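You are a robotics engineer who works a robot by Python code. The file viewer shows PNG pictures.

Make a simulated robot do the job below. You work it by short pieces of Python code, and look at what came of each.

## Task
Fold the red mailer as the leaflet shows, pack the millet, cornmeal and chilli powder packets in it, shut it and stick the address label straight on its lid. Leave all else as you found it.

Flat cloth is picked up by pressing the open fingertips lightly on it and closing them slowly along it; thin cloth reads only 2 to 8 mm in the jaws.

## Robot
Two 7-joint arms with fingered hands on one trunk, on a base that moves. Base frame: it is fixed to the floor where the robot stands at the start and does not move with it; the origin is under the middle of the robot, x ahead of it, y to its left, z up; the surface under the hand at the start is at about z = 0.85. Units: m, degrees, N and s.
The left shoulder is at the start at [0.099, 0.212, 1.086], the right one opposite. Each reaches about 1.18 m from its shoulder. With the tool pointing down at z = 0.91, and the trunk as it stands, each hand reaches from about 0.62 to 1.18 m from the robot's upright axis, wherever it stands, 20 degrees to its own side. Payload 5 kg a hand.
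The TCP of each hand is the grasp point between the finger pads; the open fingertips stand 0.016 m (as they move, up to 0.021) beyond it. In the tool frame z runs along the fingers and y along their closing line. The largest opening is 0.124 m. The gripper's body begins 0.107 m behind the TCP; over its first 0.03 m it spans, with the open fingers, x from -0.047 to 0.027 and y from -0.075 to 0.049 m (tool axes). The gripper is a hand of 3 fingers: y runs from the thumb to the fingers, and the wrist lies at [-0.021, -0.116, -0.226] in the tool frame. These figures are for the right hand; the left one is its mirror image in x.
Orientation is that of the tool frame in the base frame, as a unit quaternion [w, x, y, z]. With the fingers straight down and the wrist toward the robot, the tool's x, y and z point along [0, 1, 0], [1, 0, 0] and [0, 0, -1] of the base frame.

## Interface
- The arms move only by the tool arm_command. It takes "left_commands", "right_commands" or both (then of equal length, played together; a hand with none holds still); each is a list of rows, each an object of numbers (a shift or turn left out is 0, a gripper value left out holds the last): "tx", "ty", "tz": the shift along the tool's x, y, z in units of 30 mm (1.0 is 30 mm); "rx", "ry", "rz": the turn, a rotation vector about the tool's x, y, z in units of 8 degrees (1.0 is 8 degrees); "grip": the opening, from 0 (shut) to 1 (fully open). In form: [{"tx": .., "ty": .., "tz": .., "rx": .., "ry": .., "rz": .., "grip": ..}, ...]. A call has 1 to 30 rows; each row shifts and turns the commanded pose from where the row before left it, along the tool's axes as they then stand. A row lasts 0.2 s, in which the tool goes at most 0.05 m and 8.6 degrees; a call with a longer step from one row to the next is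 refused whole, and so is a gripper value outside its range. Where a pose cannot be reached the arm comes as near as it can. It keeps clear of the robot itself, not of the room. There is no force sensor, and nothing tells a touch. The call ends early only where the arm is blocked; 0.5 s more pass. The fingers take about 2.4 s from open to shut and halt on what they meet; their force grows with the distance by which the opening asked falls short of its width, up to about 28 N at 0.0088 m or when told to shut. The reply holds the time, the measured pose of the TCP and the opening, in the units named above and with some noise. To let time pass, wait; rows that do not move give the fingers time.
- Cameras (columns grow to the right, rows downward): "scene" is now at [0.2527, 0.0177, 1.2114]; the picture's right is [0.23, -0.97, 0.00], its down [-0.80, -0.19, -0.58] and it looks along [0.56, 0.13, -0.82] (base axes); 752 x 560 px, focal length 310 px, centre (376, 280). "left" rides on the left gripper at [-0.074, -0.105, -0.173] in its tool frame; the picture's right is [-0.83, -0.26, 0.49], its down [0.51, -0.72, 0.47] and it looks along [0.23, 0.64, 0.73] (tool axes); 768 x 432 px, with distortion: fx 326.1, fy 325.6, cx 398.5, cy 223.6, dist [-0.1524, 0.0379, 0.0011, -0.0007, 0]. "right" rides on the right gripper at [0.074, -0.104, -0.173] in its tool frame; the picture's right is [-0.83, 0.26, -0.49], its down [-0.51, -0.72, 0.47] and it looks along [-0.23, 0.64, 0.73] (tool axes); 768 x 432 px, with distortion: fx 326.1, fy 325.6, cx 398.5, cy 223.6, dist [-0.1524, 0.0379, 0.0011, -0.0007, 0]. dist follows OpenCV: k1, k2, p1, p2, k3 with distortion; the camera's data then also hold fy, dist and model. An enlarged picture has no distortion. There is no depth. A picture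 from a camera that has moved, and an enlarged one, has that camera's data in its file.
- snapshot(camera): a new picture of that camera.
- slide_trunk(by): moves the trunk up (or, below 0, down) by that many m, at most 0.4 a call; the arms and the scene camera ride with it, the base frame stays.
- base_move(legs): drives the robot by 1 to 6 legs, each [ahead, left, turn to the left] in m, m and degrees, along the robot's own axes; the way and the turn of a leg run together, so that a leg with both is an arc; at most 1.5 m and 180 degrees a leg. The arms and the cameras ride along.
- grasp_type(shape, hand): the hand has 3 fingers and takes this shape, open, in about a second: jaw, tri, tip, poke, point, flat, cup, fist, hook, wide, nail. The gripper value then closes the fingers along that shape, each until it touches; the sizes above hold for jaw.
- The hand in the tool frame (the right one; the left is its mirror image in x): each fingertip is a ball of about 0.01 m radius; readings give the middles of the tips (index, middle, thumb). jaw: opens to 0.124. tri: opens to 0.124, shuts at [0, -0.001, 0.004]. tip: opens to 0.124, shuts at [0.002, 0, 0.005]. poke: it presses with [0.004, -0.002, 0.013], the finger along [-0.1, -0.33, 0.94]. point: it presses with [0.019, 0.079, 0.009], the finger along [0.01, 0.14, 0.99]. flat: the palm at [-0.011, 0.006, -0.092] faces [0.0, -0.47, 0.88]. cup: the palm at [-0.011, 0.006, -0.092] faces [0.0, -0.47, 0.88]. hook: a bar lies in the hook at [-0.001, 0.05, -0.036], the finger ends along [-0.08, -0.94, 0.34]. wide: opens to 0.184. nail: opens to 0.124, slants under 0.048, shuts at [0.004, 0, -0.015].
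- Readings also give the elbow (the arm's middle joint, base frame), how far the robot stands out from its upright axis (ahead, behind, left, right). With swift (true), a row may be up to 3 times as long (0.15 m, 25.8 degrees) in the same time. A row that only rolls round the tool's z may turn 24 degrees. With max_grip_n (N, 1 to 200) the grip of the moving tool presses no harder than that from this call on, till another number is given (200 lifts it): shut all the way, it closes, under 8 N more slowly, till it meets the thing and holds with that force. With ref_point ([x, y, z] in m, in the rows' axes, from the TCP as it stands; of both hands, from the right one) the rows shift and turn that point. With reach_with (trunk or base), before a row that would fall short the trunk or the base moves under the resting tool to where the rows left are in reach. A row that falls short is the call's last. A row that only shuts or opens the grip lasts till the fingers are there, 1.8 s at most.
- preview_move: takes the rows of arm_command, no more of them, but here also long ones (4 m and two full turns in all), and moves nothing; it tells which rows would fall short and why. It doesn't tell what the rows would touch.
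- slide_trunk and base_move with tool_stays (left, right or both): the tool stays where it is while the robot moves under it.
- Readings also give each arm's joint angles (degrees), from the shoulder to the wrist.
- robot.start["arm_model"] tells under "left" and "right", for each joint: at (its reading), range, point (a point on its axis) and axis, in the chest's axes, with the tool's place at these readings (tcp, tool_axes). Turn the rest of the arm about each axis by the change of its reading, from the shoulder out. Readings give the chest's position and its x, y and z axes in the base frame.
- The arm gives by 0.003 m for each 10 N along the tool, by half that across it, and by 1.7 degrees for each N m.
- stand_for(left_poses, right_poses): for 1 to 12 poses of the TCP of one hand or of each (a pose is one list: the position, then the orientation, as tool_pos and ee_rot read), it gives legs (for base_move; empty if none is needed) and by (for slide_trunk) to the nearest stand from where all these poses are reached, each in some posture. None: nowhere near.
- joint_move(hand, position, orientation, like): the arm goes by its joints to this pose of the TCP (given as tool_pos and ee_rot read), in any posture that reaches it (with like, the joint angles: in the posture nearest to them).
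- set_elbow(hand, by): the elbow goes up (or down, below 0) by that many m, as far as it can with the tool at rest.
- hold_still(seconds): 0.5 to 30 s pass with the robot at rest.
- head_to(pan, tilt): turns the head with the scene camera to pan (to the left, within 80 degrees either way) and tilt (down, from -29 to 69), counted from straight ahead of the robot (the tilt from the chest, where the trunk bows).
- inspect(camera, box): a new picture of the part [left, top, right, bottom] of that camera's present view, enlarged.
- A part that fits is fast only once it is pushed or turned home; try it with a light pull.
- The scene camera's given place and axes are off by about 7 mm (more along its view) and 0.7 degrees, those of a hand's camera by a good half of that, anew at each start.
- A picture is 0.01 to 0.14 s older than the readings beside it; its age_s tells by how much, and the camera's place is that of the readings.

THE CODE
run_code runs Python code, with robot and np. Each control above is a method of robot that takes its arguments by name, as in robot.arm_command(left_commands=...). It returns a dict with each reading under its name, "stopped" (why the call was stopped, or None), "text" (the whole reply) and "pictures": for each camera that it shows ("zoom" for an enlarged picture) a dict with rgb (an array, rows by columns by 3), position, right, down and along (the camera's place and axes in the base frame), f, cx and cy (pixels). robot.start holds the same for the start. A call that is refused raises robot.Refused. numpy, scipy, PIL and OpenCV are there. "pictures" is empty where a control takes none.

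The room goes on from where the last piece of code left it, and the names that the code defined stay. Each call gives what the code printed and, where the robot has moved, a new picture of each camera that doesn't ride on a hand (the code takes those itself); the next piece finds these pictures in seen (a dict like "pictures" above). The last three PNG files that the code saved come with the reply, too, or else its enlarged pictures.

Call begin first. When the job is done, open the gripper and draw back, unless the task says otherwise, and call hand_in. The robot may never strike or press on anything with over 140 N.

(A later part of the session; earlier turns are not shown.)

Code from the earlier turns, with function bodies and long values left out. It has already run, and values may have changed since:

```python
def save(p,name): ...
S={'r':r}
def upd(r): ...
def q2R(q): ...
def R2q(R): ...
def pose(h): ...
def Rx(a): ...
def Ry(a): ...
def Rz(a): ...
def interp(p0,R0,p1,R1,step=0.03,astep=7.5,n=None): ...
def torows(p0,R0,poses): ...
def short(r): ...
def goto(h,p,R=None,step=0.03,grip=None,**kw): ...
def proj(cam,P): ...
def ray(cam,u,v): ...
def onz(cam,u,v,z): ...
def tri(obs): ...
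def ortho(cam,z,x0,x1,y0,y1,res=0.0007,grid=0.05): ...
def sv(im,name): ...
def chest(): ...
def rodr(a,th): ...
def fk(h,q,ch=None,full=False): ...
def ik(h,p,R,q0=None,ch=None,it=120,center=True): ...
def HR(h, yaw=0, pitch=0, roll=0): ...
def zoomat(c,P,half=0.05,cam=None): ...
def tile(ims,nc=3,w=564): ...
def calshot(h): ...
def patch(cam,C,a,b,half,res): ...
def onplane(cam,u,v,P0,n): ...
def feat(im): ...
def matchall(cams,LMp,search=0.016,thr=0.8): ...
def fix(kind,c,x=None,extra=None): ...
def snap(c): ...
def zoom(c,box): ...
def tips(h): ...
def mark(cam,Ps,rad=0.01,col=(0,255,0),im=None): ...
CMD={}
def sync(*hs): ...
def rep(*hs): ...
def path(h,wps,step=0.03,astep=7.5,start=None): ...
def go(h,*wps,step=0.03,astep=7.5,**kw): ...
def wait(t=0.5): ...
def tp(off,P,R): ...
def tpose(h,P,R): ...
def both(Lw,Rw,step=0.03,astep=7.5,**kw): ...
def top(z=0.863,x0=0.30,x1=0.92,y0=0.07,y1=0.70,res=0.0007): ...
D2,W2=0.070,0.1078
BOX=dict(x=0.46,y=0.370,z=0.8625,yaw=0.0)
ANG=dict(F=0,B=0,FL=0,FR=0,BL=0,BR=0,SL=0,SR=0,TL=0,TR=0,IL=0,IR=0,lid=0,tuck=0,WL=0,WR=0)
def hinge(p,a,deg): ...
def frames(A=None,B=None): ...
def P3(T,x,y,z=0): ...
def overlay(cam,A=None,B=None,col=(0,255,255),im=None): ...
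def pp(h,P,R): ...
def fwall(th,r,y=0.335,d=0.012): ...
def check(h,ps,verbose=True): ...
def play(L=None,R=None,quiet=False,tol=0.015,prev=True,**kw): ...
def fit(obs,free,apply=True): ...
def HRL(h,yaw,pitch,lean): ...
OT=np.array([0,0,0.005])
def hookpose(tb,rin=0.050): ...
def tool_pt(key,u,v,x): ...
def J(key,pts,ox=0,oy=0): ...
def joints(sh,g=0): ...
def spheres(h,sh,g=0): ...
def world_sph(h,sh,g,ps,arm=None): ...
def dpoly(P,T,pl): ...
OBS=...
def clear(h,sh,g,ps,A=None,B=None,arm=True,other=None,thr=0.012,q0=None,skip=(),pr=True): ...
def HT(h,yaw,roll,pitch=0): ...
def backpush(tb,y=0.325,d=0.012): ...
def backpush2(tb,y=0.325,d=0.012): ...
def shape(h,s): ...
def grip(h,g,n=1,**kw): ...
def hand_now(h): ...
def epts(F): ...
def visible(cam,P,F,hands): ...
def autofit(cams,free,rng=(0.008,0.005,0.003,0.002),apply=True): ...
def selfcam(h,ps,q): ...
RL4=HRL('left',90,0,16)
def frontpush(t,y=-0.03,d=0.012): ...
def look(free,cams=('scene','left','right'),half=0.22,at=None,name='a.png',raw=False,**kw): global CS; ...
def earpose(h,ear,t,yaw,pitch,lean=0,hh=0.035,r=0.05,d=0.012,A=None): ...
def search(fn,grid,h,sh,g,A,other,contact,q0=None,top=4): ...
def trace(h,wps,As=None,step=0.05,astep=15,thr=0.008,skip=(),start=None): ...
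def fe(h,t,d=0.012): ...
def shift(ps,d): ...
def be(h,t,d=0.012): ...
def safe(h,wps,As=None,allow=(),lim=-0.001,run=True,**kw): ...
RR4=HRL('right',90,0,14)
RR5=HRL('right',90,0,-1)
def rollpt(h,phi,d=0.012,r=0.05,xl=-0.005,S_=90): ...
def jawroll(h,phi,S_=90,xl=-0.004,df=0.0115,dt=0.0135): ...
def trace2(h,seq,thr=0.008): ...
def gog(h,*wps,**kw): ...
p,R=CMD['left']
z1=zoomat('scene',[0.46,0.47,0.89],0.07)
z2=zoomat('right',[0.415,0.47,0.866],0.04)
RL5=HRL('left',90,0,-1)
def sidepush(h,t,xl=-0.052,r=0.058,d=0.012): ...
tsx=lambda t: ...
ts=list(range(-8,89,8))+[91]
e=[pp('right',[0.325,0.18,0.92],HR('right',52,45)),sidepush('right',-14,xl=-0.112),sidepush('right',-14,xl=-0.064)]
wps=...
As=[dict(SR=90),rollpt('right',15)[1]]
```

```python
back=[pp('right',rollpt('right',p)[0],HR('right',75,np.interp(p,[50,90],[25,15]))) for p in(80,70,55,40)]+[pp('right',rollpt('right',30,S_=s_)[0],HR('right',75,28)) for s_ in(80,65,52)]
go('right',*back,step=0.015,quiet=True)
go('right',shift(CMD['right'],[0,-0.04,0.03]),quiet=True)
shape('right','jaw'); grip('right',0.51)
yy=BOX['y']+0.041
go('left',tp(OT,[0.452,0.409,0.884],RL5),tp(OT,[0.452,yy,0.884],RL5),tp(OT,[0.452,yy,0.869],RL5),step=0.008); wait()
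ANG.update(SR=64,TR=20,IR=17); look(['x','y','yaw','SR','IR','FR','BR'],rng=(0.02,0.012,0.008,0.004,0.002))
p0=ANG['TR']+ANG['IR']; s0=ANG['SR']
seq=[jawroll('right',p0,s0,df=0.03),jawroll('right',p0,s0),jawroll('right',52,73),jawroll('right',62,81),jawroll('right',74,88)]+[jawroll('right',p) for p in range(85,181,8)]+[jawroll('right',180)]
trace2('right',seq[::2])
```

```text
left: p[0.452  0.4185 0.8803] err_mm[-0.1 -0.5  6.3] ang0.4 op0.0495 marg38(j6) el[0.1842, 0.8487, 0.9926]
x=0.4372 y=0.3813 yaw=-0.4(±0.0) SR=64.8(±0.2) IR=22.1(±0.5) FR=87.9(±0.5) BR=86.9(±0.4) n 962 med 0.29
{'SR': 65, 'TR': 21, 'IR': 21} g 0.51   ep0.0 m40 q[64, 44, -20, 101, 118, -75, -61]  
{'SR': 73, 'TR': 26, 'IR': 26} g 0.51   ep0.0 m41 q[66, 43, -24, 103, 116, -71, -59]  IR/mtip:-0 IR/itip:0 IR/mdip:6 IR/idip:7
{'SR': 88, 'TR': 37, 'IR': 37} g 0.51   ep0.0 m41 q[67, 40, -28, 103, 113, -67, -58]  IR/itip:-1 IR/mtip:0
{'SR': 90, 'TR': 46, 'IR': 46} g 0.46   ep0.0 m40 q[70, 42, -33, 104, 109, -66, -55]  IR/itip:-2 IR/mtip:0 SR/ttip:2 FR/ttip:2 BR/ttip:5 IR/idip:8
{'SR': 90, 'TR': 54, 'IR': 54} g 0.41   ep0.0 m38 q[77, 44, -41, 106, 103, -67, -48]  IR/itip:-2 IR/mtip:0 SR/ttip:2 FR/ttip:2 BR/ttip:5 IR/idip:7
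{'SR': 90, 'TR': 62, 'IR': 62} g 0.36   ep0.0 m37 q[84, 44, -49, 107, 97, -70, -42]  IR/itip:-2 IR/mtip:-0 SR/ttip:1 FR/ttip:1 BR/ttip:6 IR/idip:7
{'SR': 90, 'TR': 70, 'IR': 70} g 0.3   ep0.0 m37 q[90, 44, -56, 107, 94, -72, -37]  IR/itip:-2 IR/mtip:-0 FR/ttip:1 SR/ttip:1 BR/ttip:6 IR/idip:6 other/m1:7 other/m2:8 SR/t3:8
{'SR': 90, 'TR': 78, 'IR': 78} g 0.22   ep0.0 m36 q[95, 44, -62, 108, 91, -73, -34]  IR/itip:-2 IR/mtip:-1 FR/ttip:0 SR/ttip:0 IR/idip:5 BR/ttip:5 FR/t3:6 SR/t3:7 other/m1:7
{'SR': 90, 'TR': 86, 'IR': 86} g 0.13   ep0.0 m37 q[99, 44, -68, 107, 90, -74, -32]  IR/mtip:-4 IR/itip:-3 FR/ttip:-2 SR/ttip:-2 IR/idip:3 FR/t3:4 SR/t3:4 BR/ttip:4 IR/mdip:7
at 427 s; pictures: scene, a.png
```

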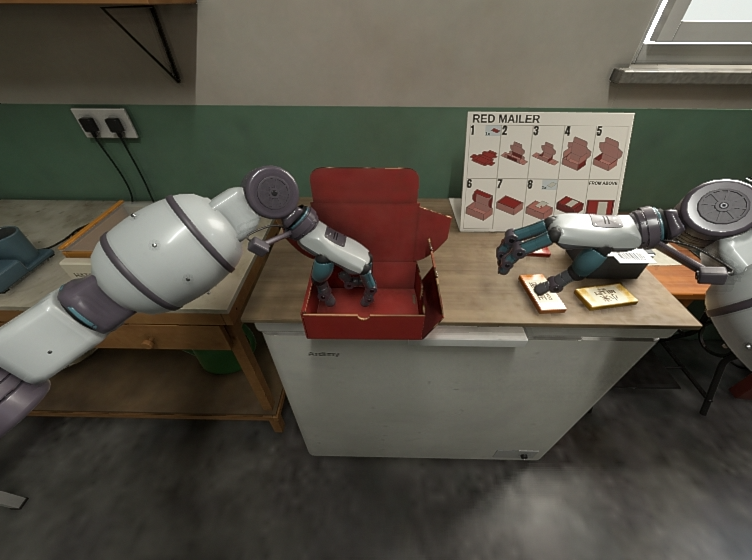

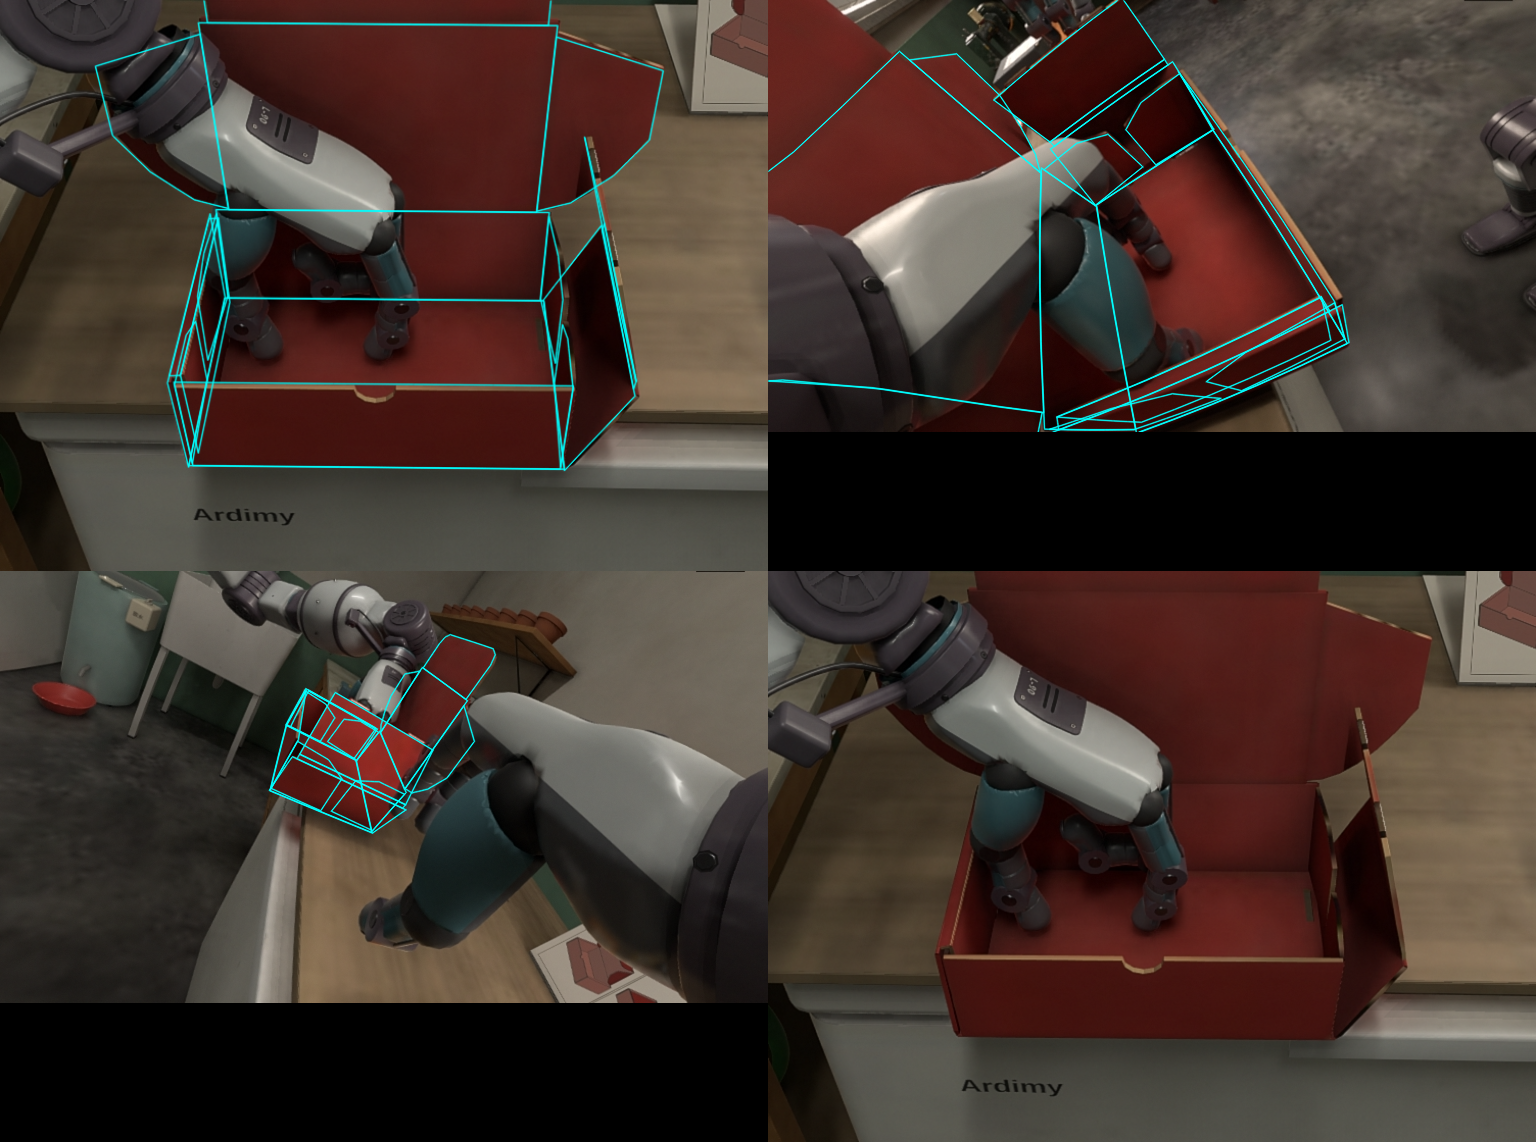

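```python
safe('right',[seq[0][0]],quiet=True)
sq=seq[1:5]+[jawroll('right',p) for p in range(85,101,5)]
gog('right',*[s[0] for s in sq],step=0.01,astep=4,max_grip_n=25)
ANG.update(sq[-1][1]); y0=BOX['y']; look(['x','y','yaw','SR','IR'],name='b.png')
assert abs(BOX['y']-y0)<0.005 and ANG['SR']>86
sq=[jawroll('right',p) for p in list(range(105,141,5))+list(range(144,181,4))]
gog('right',*[s[0] for s in sq],step=0.01,astep=4); print(S['r']['right_fingertips'])
grip('right',0.0,1); wait(); rep('right'); print(S['r']['right_fingertips'])
ANG.update(SR=90,TR=85,IR=95)
z1=zoomat('scene',[0.46,0.28,0.89],0.07); z2=zoomat('left',[0.405,0.28,0.866],0.05)
sv(tile([z1['rgb'],z2['rgb']],2,768),'a.png')
```

```text
trace right: marg41.0 ep0 cam-0.021 
right: p[0.4335 0.291  0.9286] err_mm[ 0.2 -0.1 -0.4] ang0.3 op0.0565 marg39(j4) el[0.1055, -0.1315, 0.9026]
x=0.4372 y=0.3815 yaw=-0.3(±0.1) SR=90.5(±0.2) IR=49.4(±0.6) n 721 med 0.37
right: p[0.4316 0.2797 0.9005] err_mm[-0.6  3.5  2.4] ang0.6 op0.0287 marg26(j6) el[0.1777, -0.1182, 0.9688]
[[0.0078, 0.0245, 0.005], [-0.0148, 0.0233, 0.0044], [0.0006, -0.0202, 0.0033]]
right: p[0.4315 0.2794 0.9001] err_mm[-0.7  3.2  2. ] ang0.5 op0.0284 marg26(j6) el[0.1777, -0.1182, 0.9688]
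[[0.0078, 0.0245, 0.005], [-0.0148, 0.0233, 0.0044], [0.0006, -0.0202, 0.0033]]
at 446 s; pictures: scene, b.png, a.png
```

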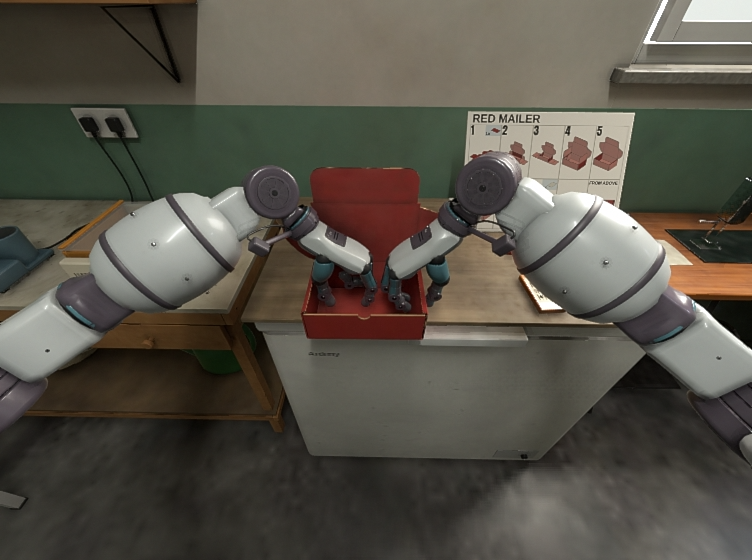

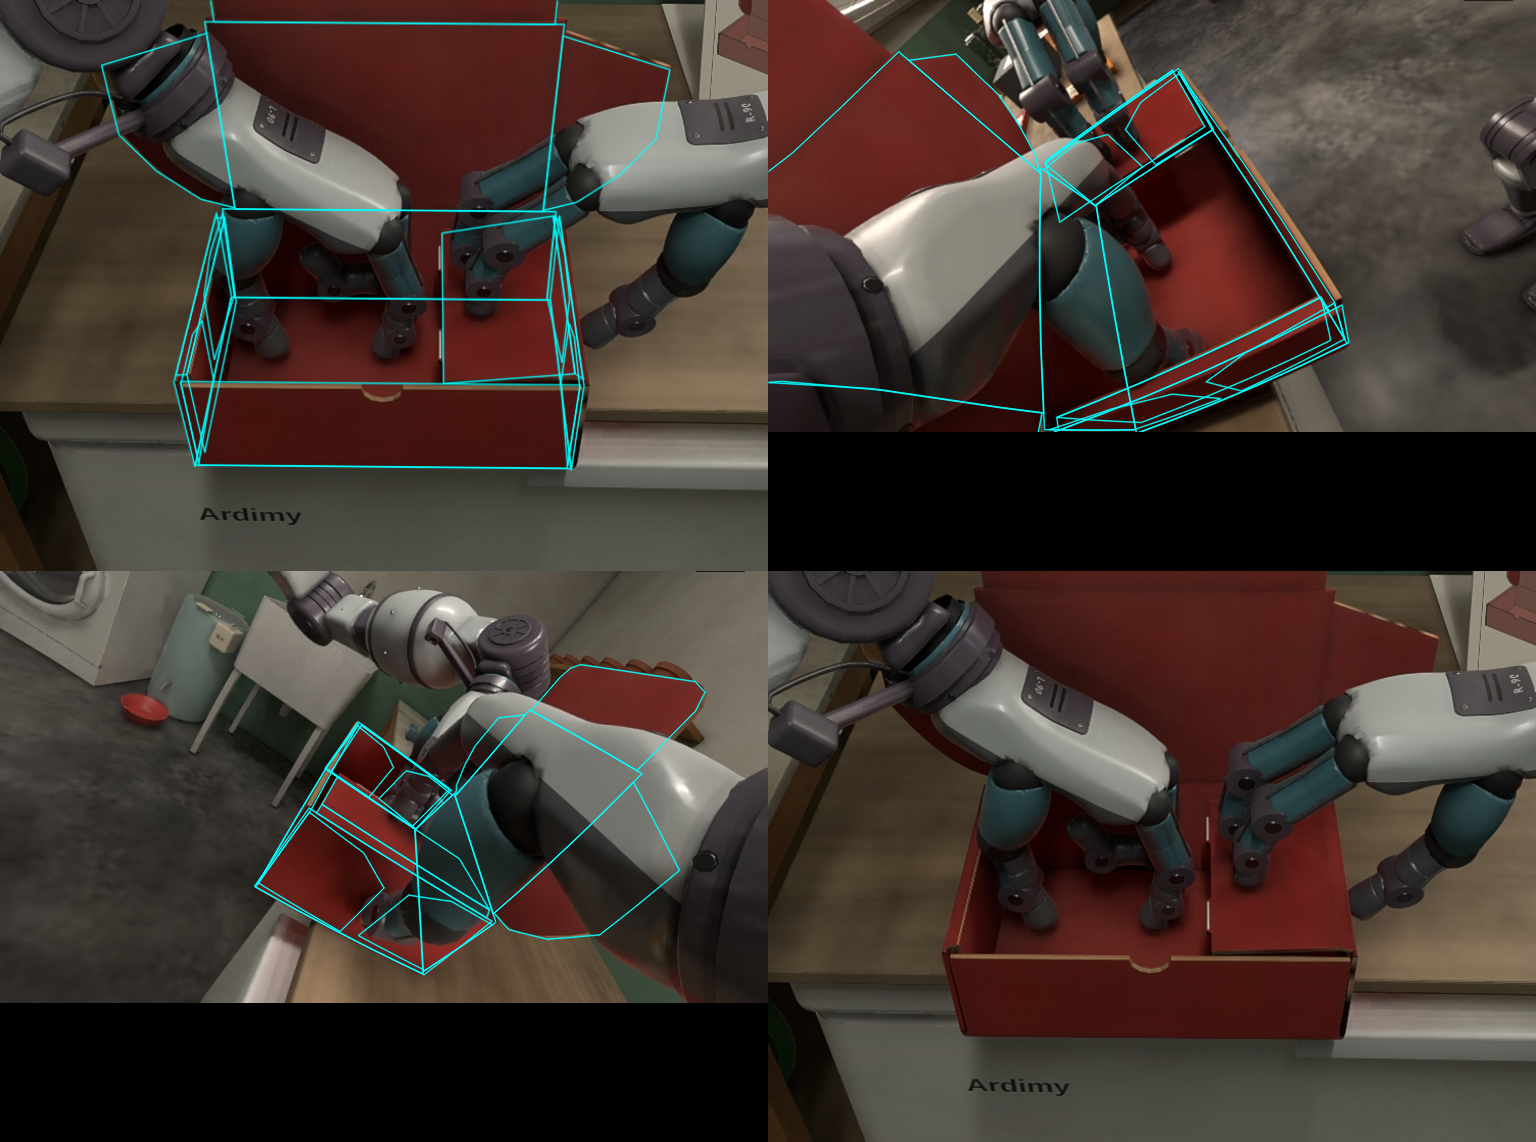

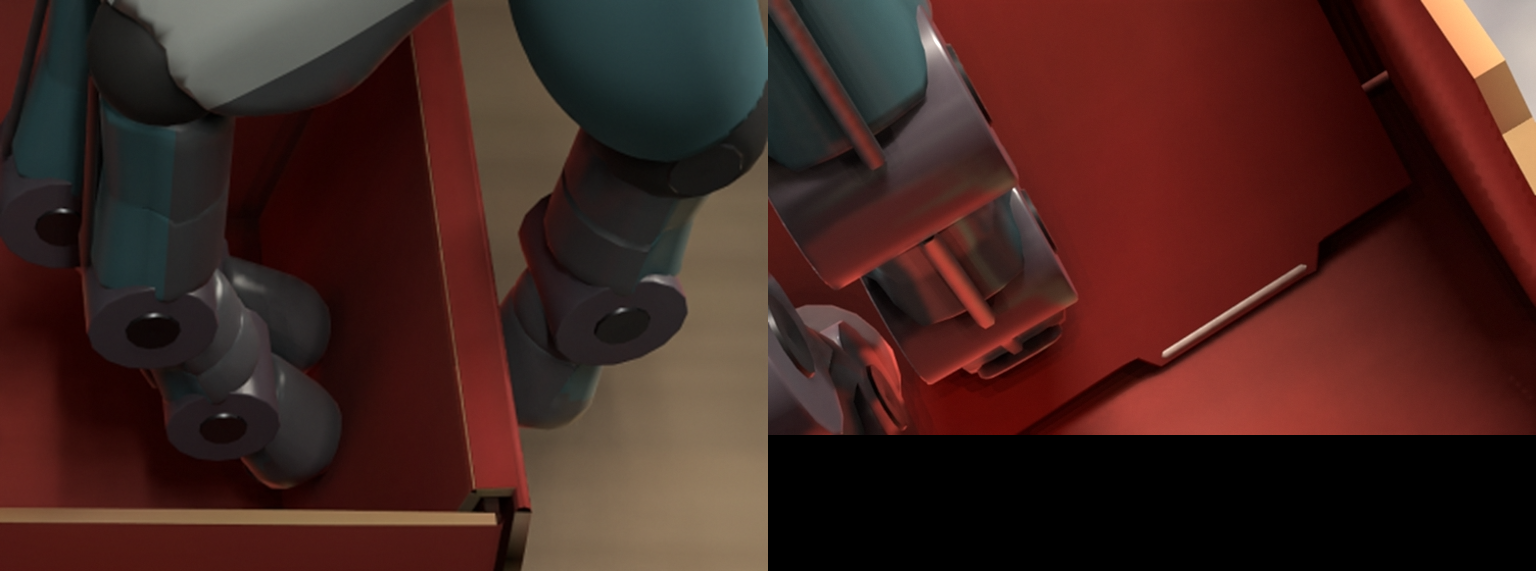

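```python
p,R=CMD['right']
for dz in(0.003,0.006):
    gog('right',(p+[0,0,dz],R,0.0),(p+[0,0,dz],R,0.0),(p+[0,0,dz],R,0.0),step=0.002); print(S['r']['right_fingertips'])
    if S['r']['right_opening']<0.018: break
z1=zoomat('scene',[0.46,0.28,0.89],0.07); z2=zoomat('left',[0.405,0.28,0.866],0.05)
sv(tile([z1['rgb'],z2['rgb']],2,768),'a.png')
```

```text
right: p[0.4321 0.2786 0.9008] err_mm[-0.1  2.4 -0.3] ang0.4 op0.0269 marg26(j6) el[0.1816, -0.1183, 0.9714]
[[0.0082, 0.022, 0.0052], [-0.015, 0.0235, 0.0048], [0.0015, -0.0188, 0.0021]]
right: p[0.4316 0.2793 0.9028] err_mm[-0.6  3.1 -1.3] ang0.4 op0.0257 marg26(j6) el[0.1785, -0.118, 0.9715]
[[0.0082, 0.022, 0.0052], [-0.015, 0.0233, 0.0052], [-0.0003, -0.0183, 0.003]]
at 450 s; pictures: scene, a.png
```

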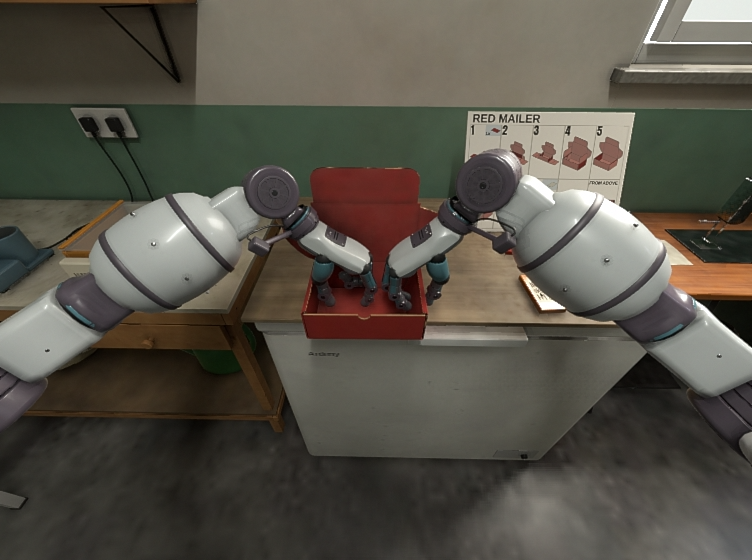

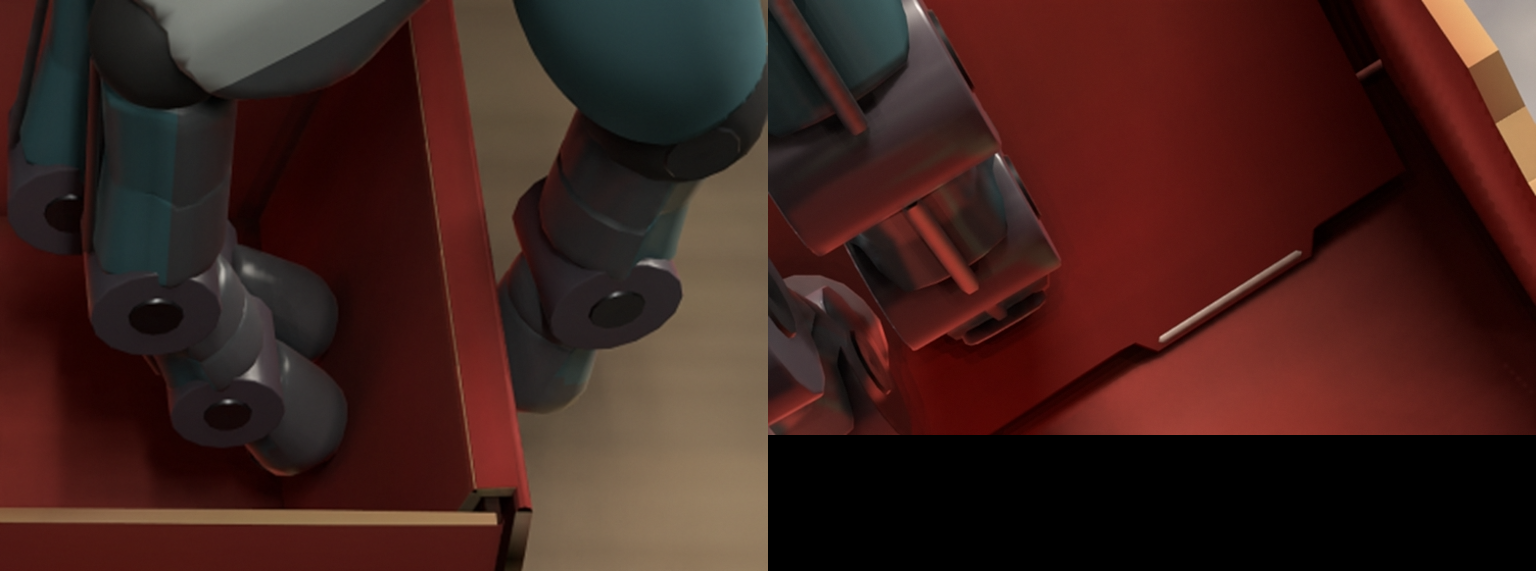

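```python
p,R=CMD['right']
gog('right',(p,R,0.26),(p,R,0.27),quiet=True,max_grip_n=200)
R2=Rz(BOX['yaw'])@HRL('right',90,-3,3)
p2=np.array([p[0],p[1]+0.006,0.889])
gog('right',(p2,R2,0.28),step=0.004); print(tips('right').round(4))
z0=zoomat('left',[0.405,0.28,0.866],0.05)
gog('right',*[(p2+[0,-0.007*t,0.002*t],R2,0.28*(1-t)) for t in np.linspace(0.15,1,7)]); grip('right',0); wait(); rep('right'); print(S['r']['right_fingertips'])
z1=zoomat('scene',[0.46,0.28,0.89],0.07); z2=zoomat('left',[0.405,0.28,0.866],0.05)
sv(tile([z1['rgb'],z2['rgb'],z0['rgb']],2,768),'a.png')
```

```text
right: p[0.433  0.2833 0.8895] err_mm[0.8 1.1 0.5] ang0.2 op0.0353 marg30(j6) el[0.1606, -0.1249, 0.9535]
[[0.4254 0.3098 0.8831]
 [0.4478 0.3093 0.8838]
 [0.4331 0.2545 0.8881]]
right: p[0.4327 0.2764 0.8902] err_mm[ 0.5  1.2 -0.8] ang0.2 op0.0122 marg30(j6) el[0.1608, -0.1287, 0.9521]
right: p[0.4325 0.2763 0.8905] err_mm[ 0.3  1.1 -0.5] ang0.1 op0.0115 marg30(j6) el[0.1608, -0.1287, 0.9521]
[[0.0088, 0.0128, 0.0041], [-0.0155, 0.0137, 0.0039], [0.001, -0.0115, 0.002]]
at 456 s; pictures: scene, a.png
```

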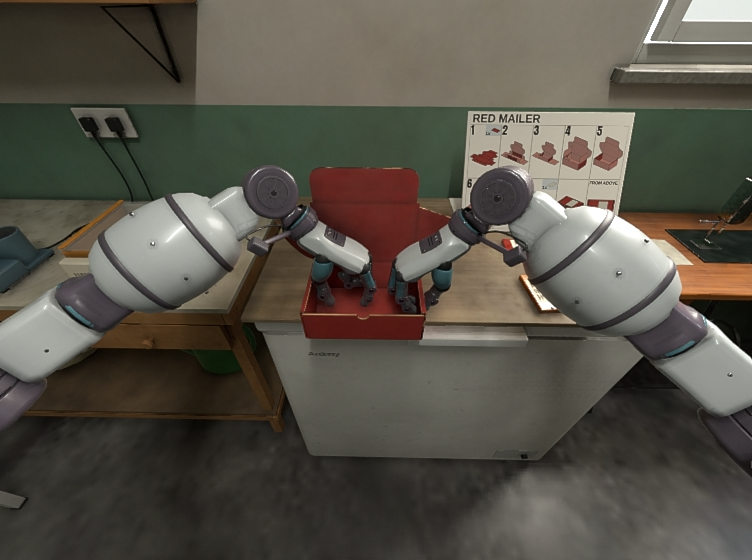

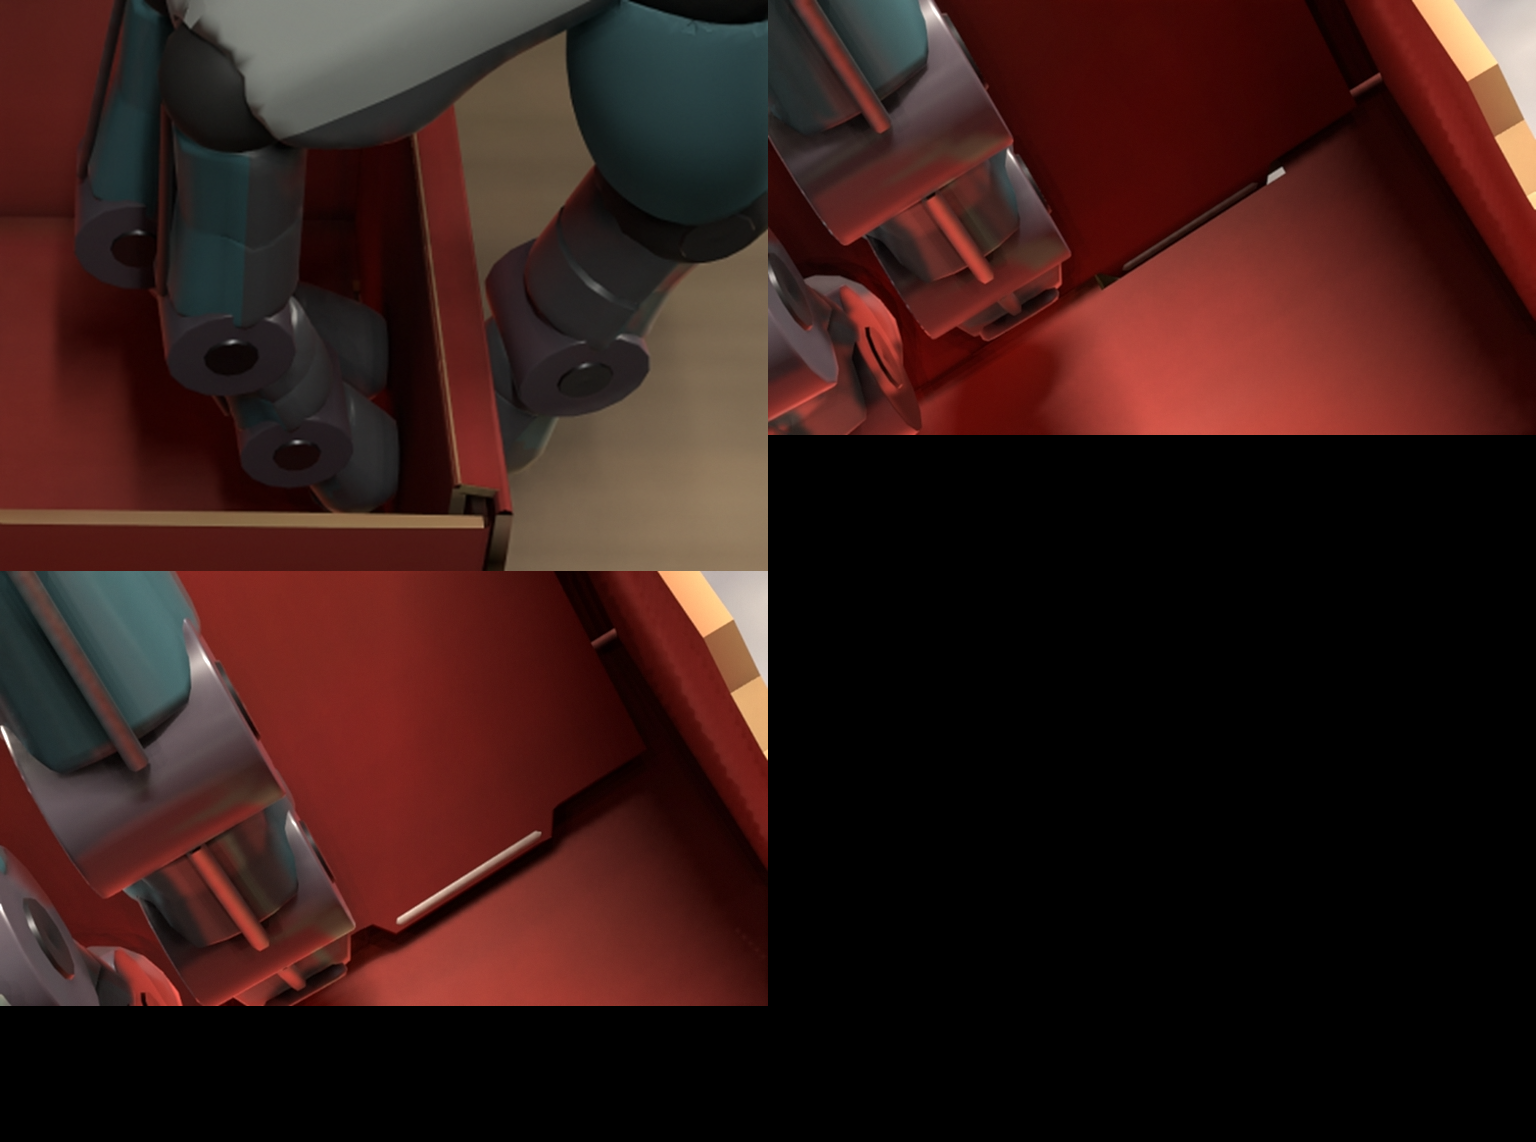

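```python
p,R=CMD['right']
gog('right',*[(p,R,g) for g in(0.1,0.15,0.2,0.25,0.3,0.3)],quiet=True); wait(1.0)
z2=zoomat('left',[0.405,0.28,0.866],0.05)
gog('right',(p+[0,0,0.085],R),([0.41,0.2,1.0],HRL('right',75,10,8)),quiet=True)
go('left',tp(OT,[0.452,0.418,0.885],RL5),tp(OT,[0.445,0.412,0.89],RL4),quiet=True)
safe('left',[tp(OT,[0.43,0.412,0.97],RL4),([0.41,0.56,1.0],HRL('left',75,10,8))],quiet=True); wait()
look(['x','y','yaw','F','B','lid','SL','SR'])
z3=zoomat('left',[0.44,0.28,0.88],0.09); z4=zoomat('right',[0.44,0.485,0.88],0.09)
sv(tile([z2['rgb'],z3['rgb'],z4['rgb']],2,768),'b.png')
```

```text
trace left: marg26.0 ep0 cam0.017 
x=0.4385 y=0.3817 yaw=-0.5(±0.0) F=87.1(±0.1) B=87.8(±0.2) lid=3.0(±0.4) SL=88.7(±0.2) SR=89.9(±0.2) n 1121 med 0.28
at 465 s; pictures: scene, a.png, b.png
```

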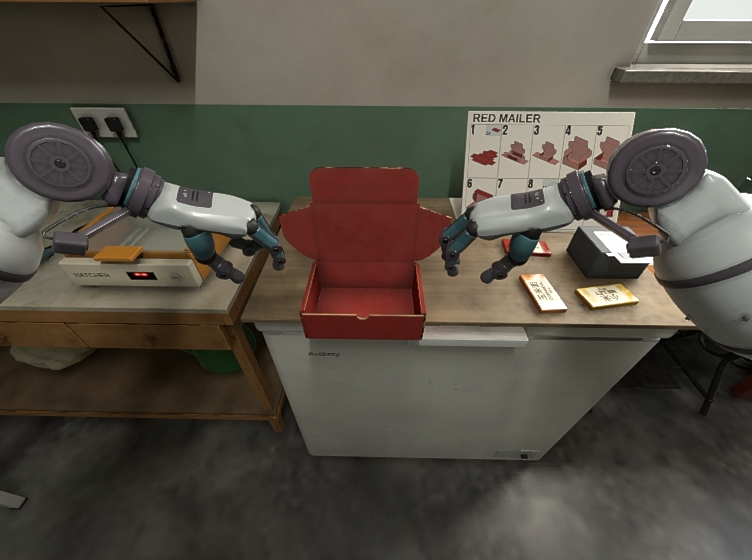

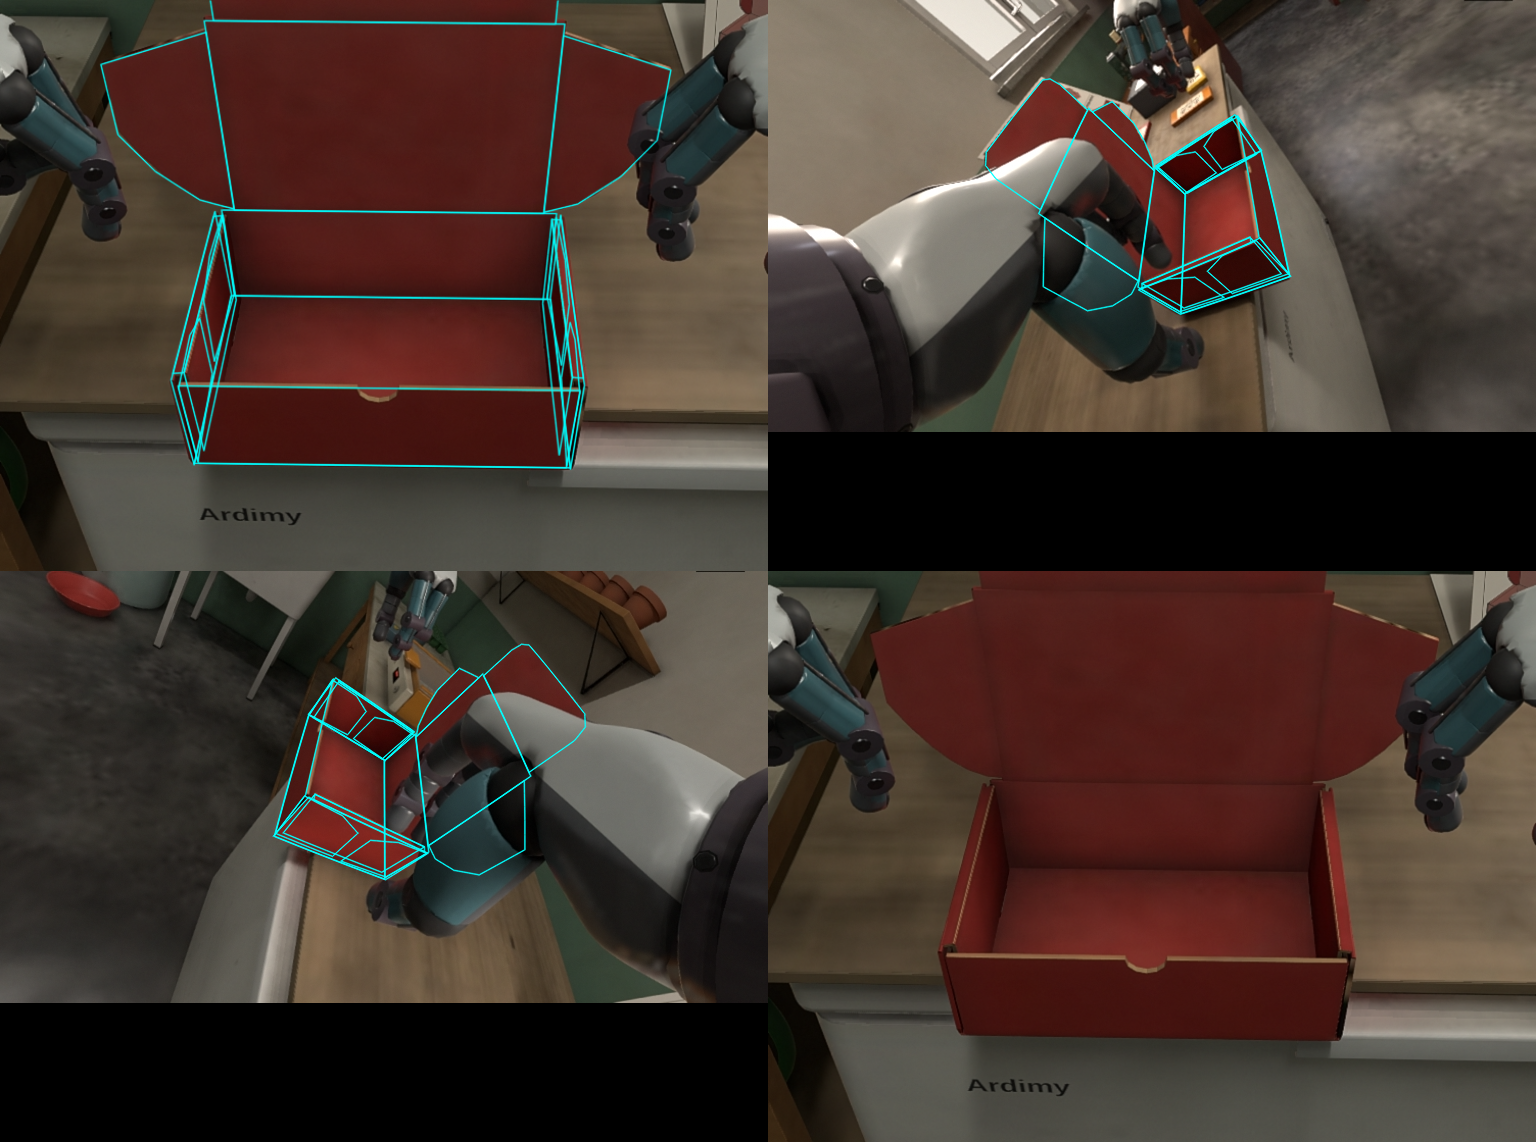

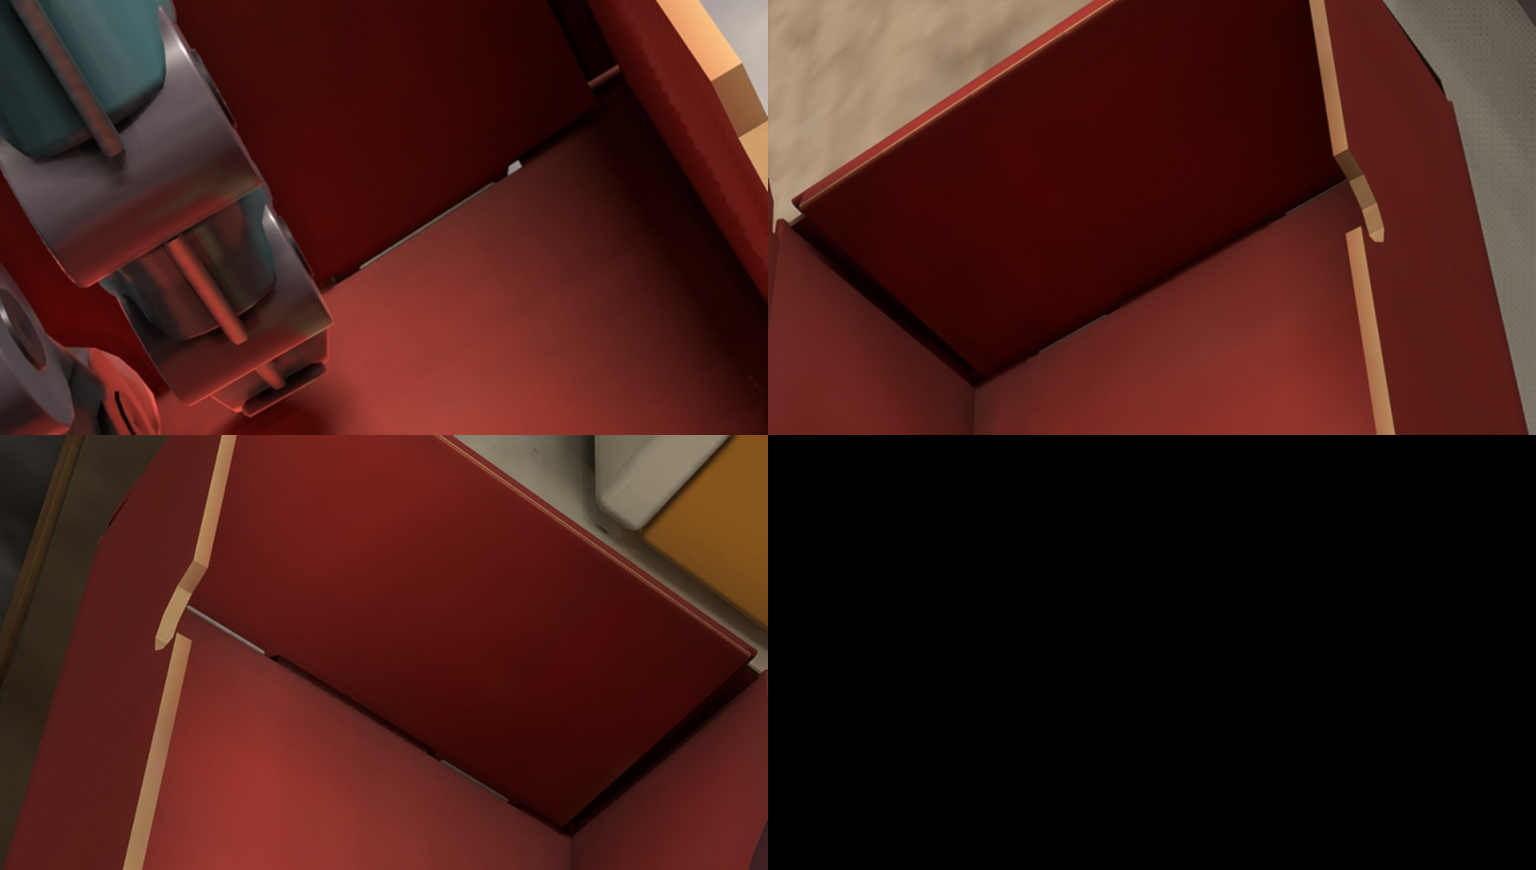

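```python
def BP(x,y,z): return P3(frames()['base'],x,y,z)
Rg=Rz(BOX['yaw'])@HRL('right',90,0,3)
pg=BP(-0.012,-0.1055,0.045)
safe('right',[(pg+[0,0,0.07],Rg),(pg,Rg)],quiet=True)
grip('right',0.0,1,max_grip_n=12); wait(); rep('right')
Rg2=HRL('right',90,0,3)
go('right',(pg+[0.062,0,0],Rg2),step=0.008)
grip('right',0.3,2); go('right',shift(CMD['right'],[0,0,0.075]),quiet=True)
BOX['x']+=0.062; BOX['yaw']=0
go('right',([0.46,0.17,1.0],HRL('right',75,10,8)),quiet=True); go('left',([0.47,0.58,1.0],HRL('left',75,10,8)),quiet=True); wait()
look(['x','y','yaw','F','B','lid','SL','SR'],rng=(0.015,0.008,0.005,0.003,0.002))
```

```text
trace right: marg30.0 ep0 cam0.009 
right: p[0.4252 0.2778 0.9088] err_mm[-0.3  1.5  1.3] ang0.1 op0.0057 marg31(j6) el[0.1579, -0.1343, 0.954]
right: p[0.4869 0.2777 0.9091] err_mm[-0.6  1.4  1.6] ang0.2 op0.0054 marg30(j6) el[0.1867, -0.105, 0.9675]
x=0.4945 y=0.3807 yaw=2.4(±0.0) F=87.2(±0.1) B=87.9(±0.2) lid=3.4(±0.4) SL=89.1(±0.2) SR=89.5(±0.2) n 1170 med 0.25
at 479 s; pictures: scene, a.png
```

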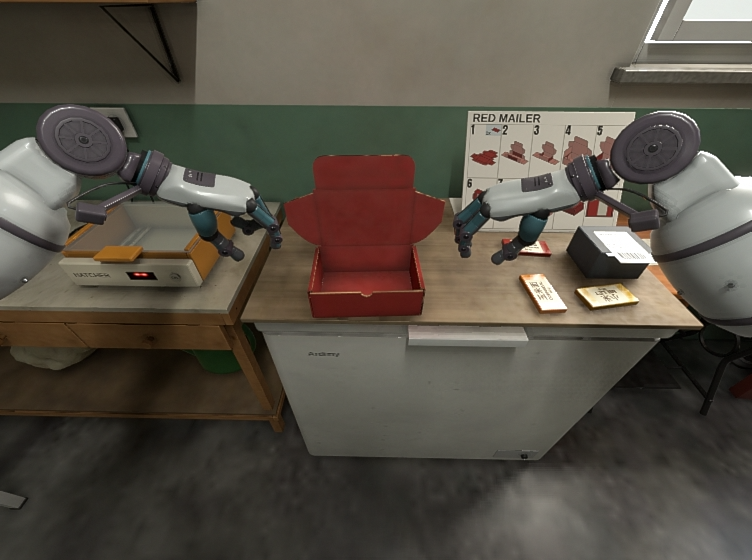

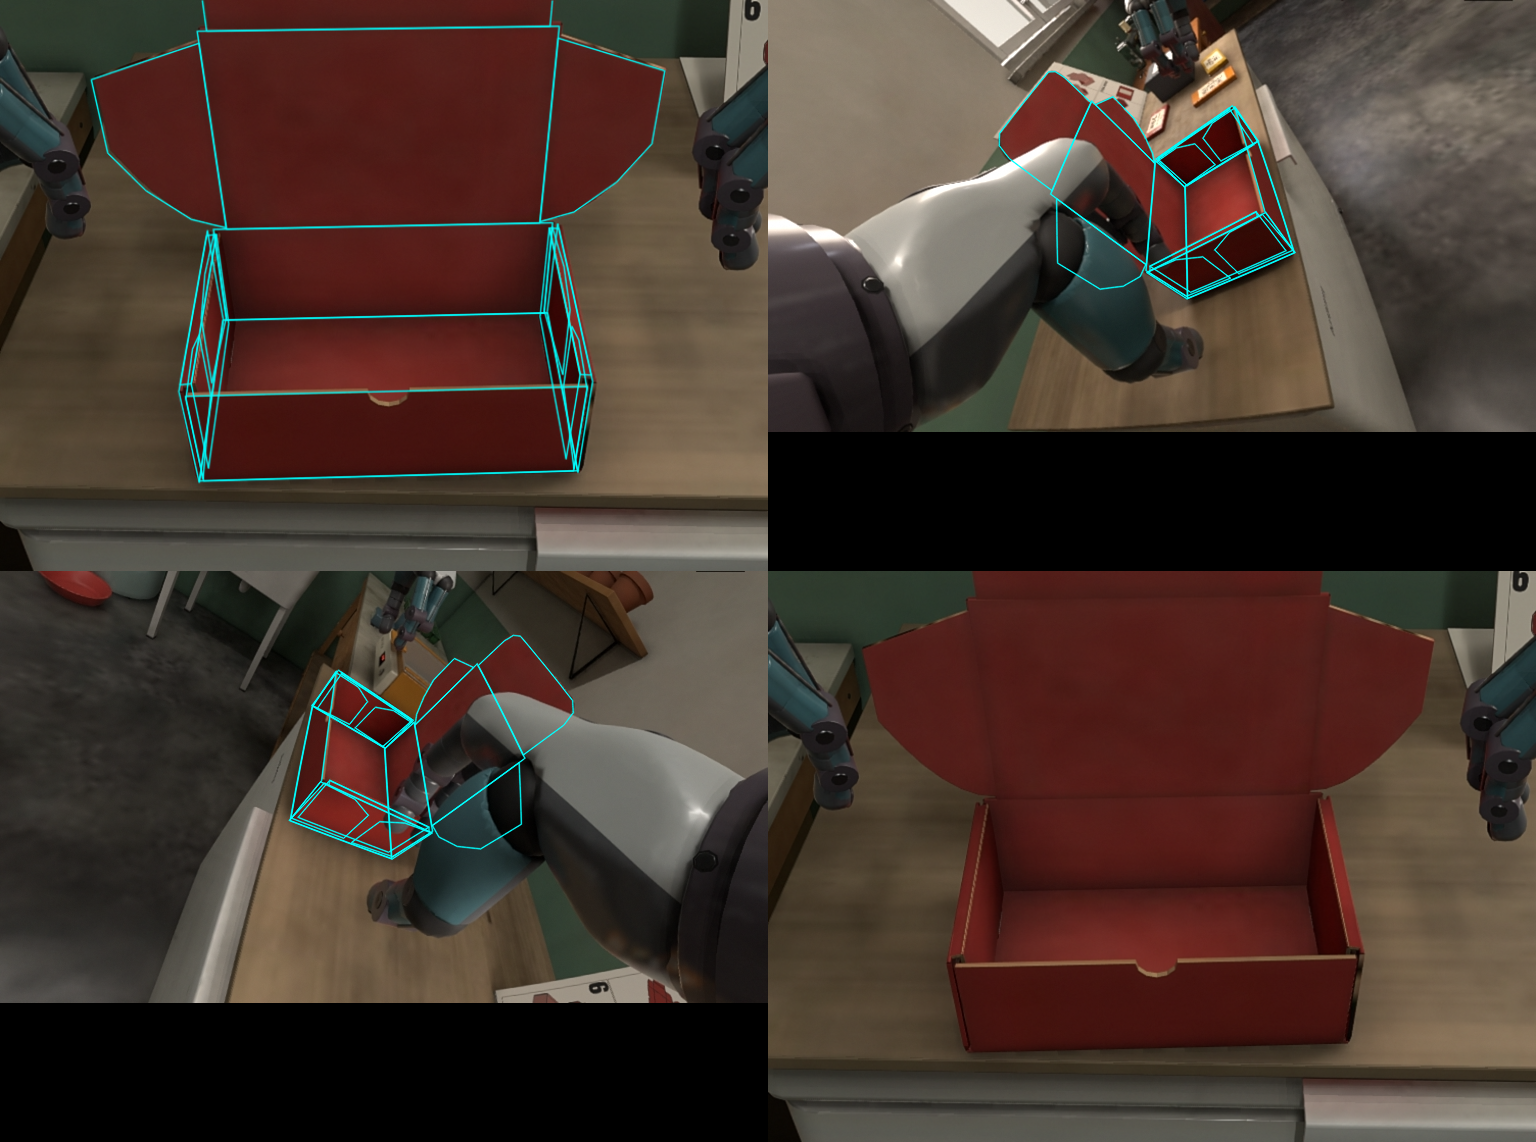

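```python
shape('left','point'); shape('right','point'); wait()
def HB(h,yaw,pitch=0,lean=0): return Rz(BOX['yaw'])@HRL(h,yaw,pitch,lean)
def st(h,z): return pp(h,BP(-0.005,(1 if h=='left' else -1)*0.1040,z),HB(h,75,15))
trace('left',[st('left',0.10)]);trace('right',[st('right',0.10)])
both([st('left',0.11),st('left',0.092)],[st('right',0.11),st('right',0.092)],quiet=True); wait()
def tabs(): return [zoomat('right',BP(0,0.1,0.003),0.06)['rgb'],zoomat('left',BP(0,-0.1,0.003),0.06)['rgb']]
ims=tabs()
for z in(0.086,0.083,0.080,0.077):
    both([st('left',z)],[st('right',z)],step=0.003,quiet=True); print(z,(tips('left')[0]-BP(0,0,0)).round(4),(tips('right')[0]-BP(0,0,0)).round(4))
ims+=tabs(); sc_=zoomat('scene',BP(0,0,0.07),0.16)
both([st('left',0.092)],[st('right',0.092)],step=0.005,quiet=True); wait(); ims+=tabs()
sv(tile(ims,2,768),'a.png'); save(sc_,'b.png')
```

```text
trace left: marg39.0 ep0 cam0.014 
trace right: marg39.0 ep0 cam0.007 
0.086 [-0.0094  0.107   0.0848] [-0.0025 -0.1053  0.0829]
0.083 [-0.0099  0.1063  0.0837] [-0.0016 -0.1048  0.0829]
0.08 [-0.01    0.1066  0.0818] [-0.0031 -0.1052  0.0809]
0.077 [-0.0103  0.1056  0.0813] [-0.0017 -0.1055  0.0814]
at 489 s; pictures: scene, a.png, b.png
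```

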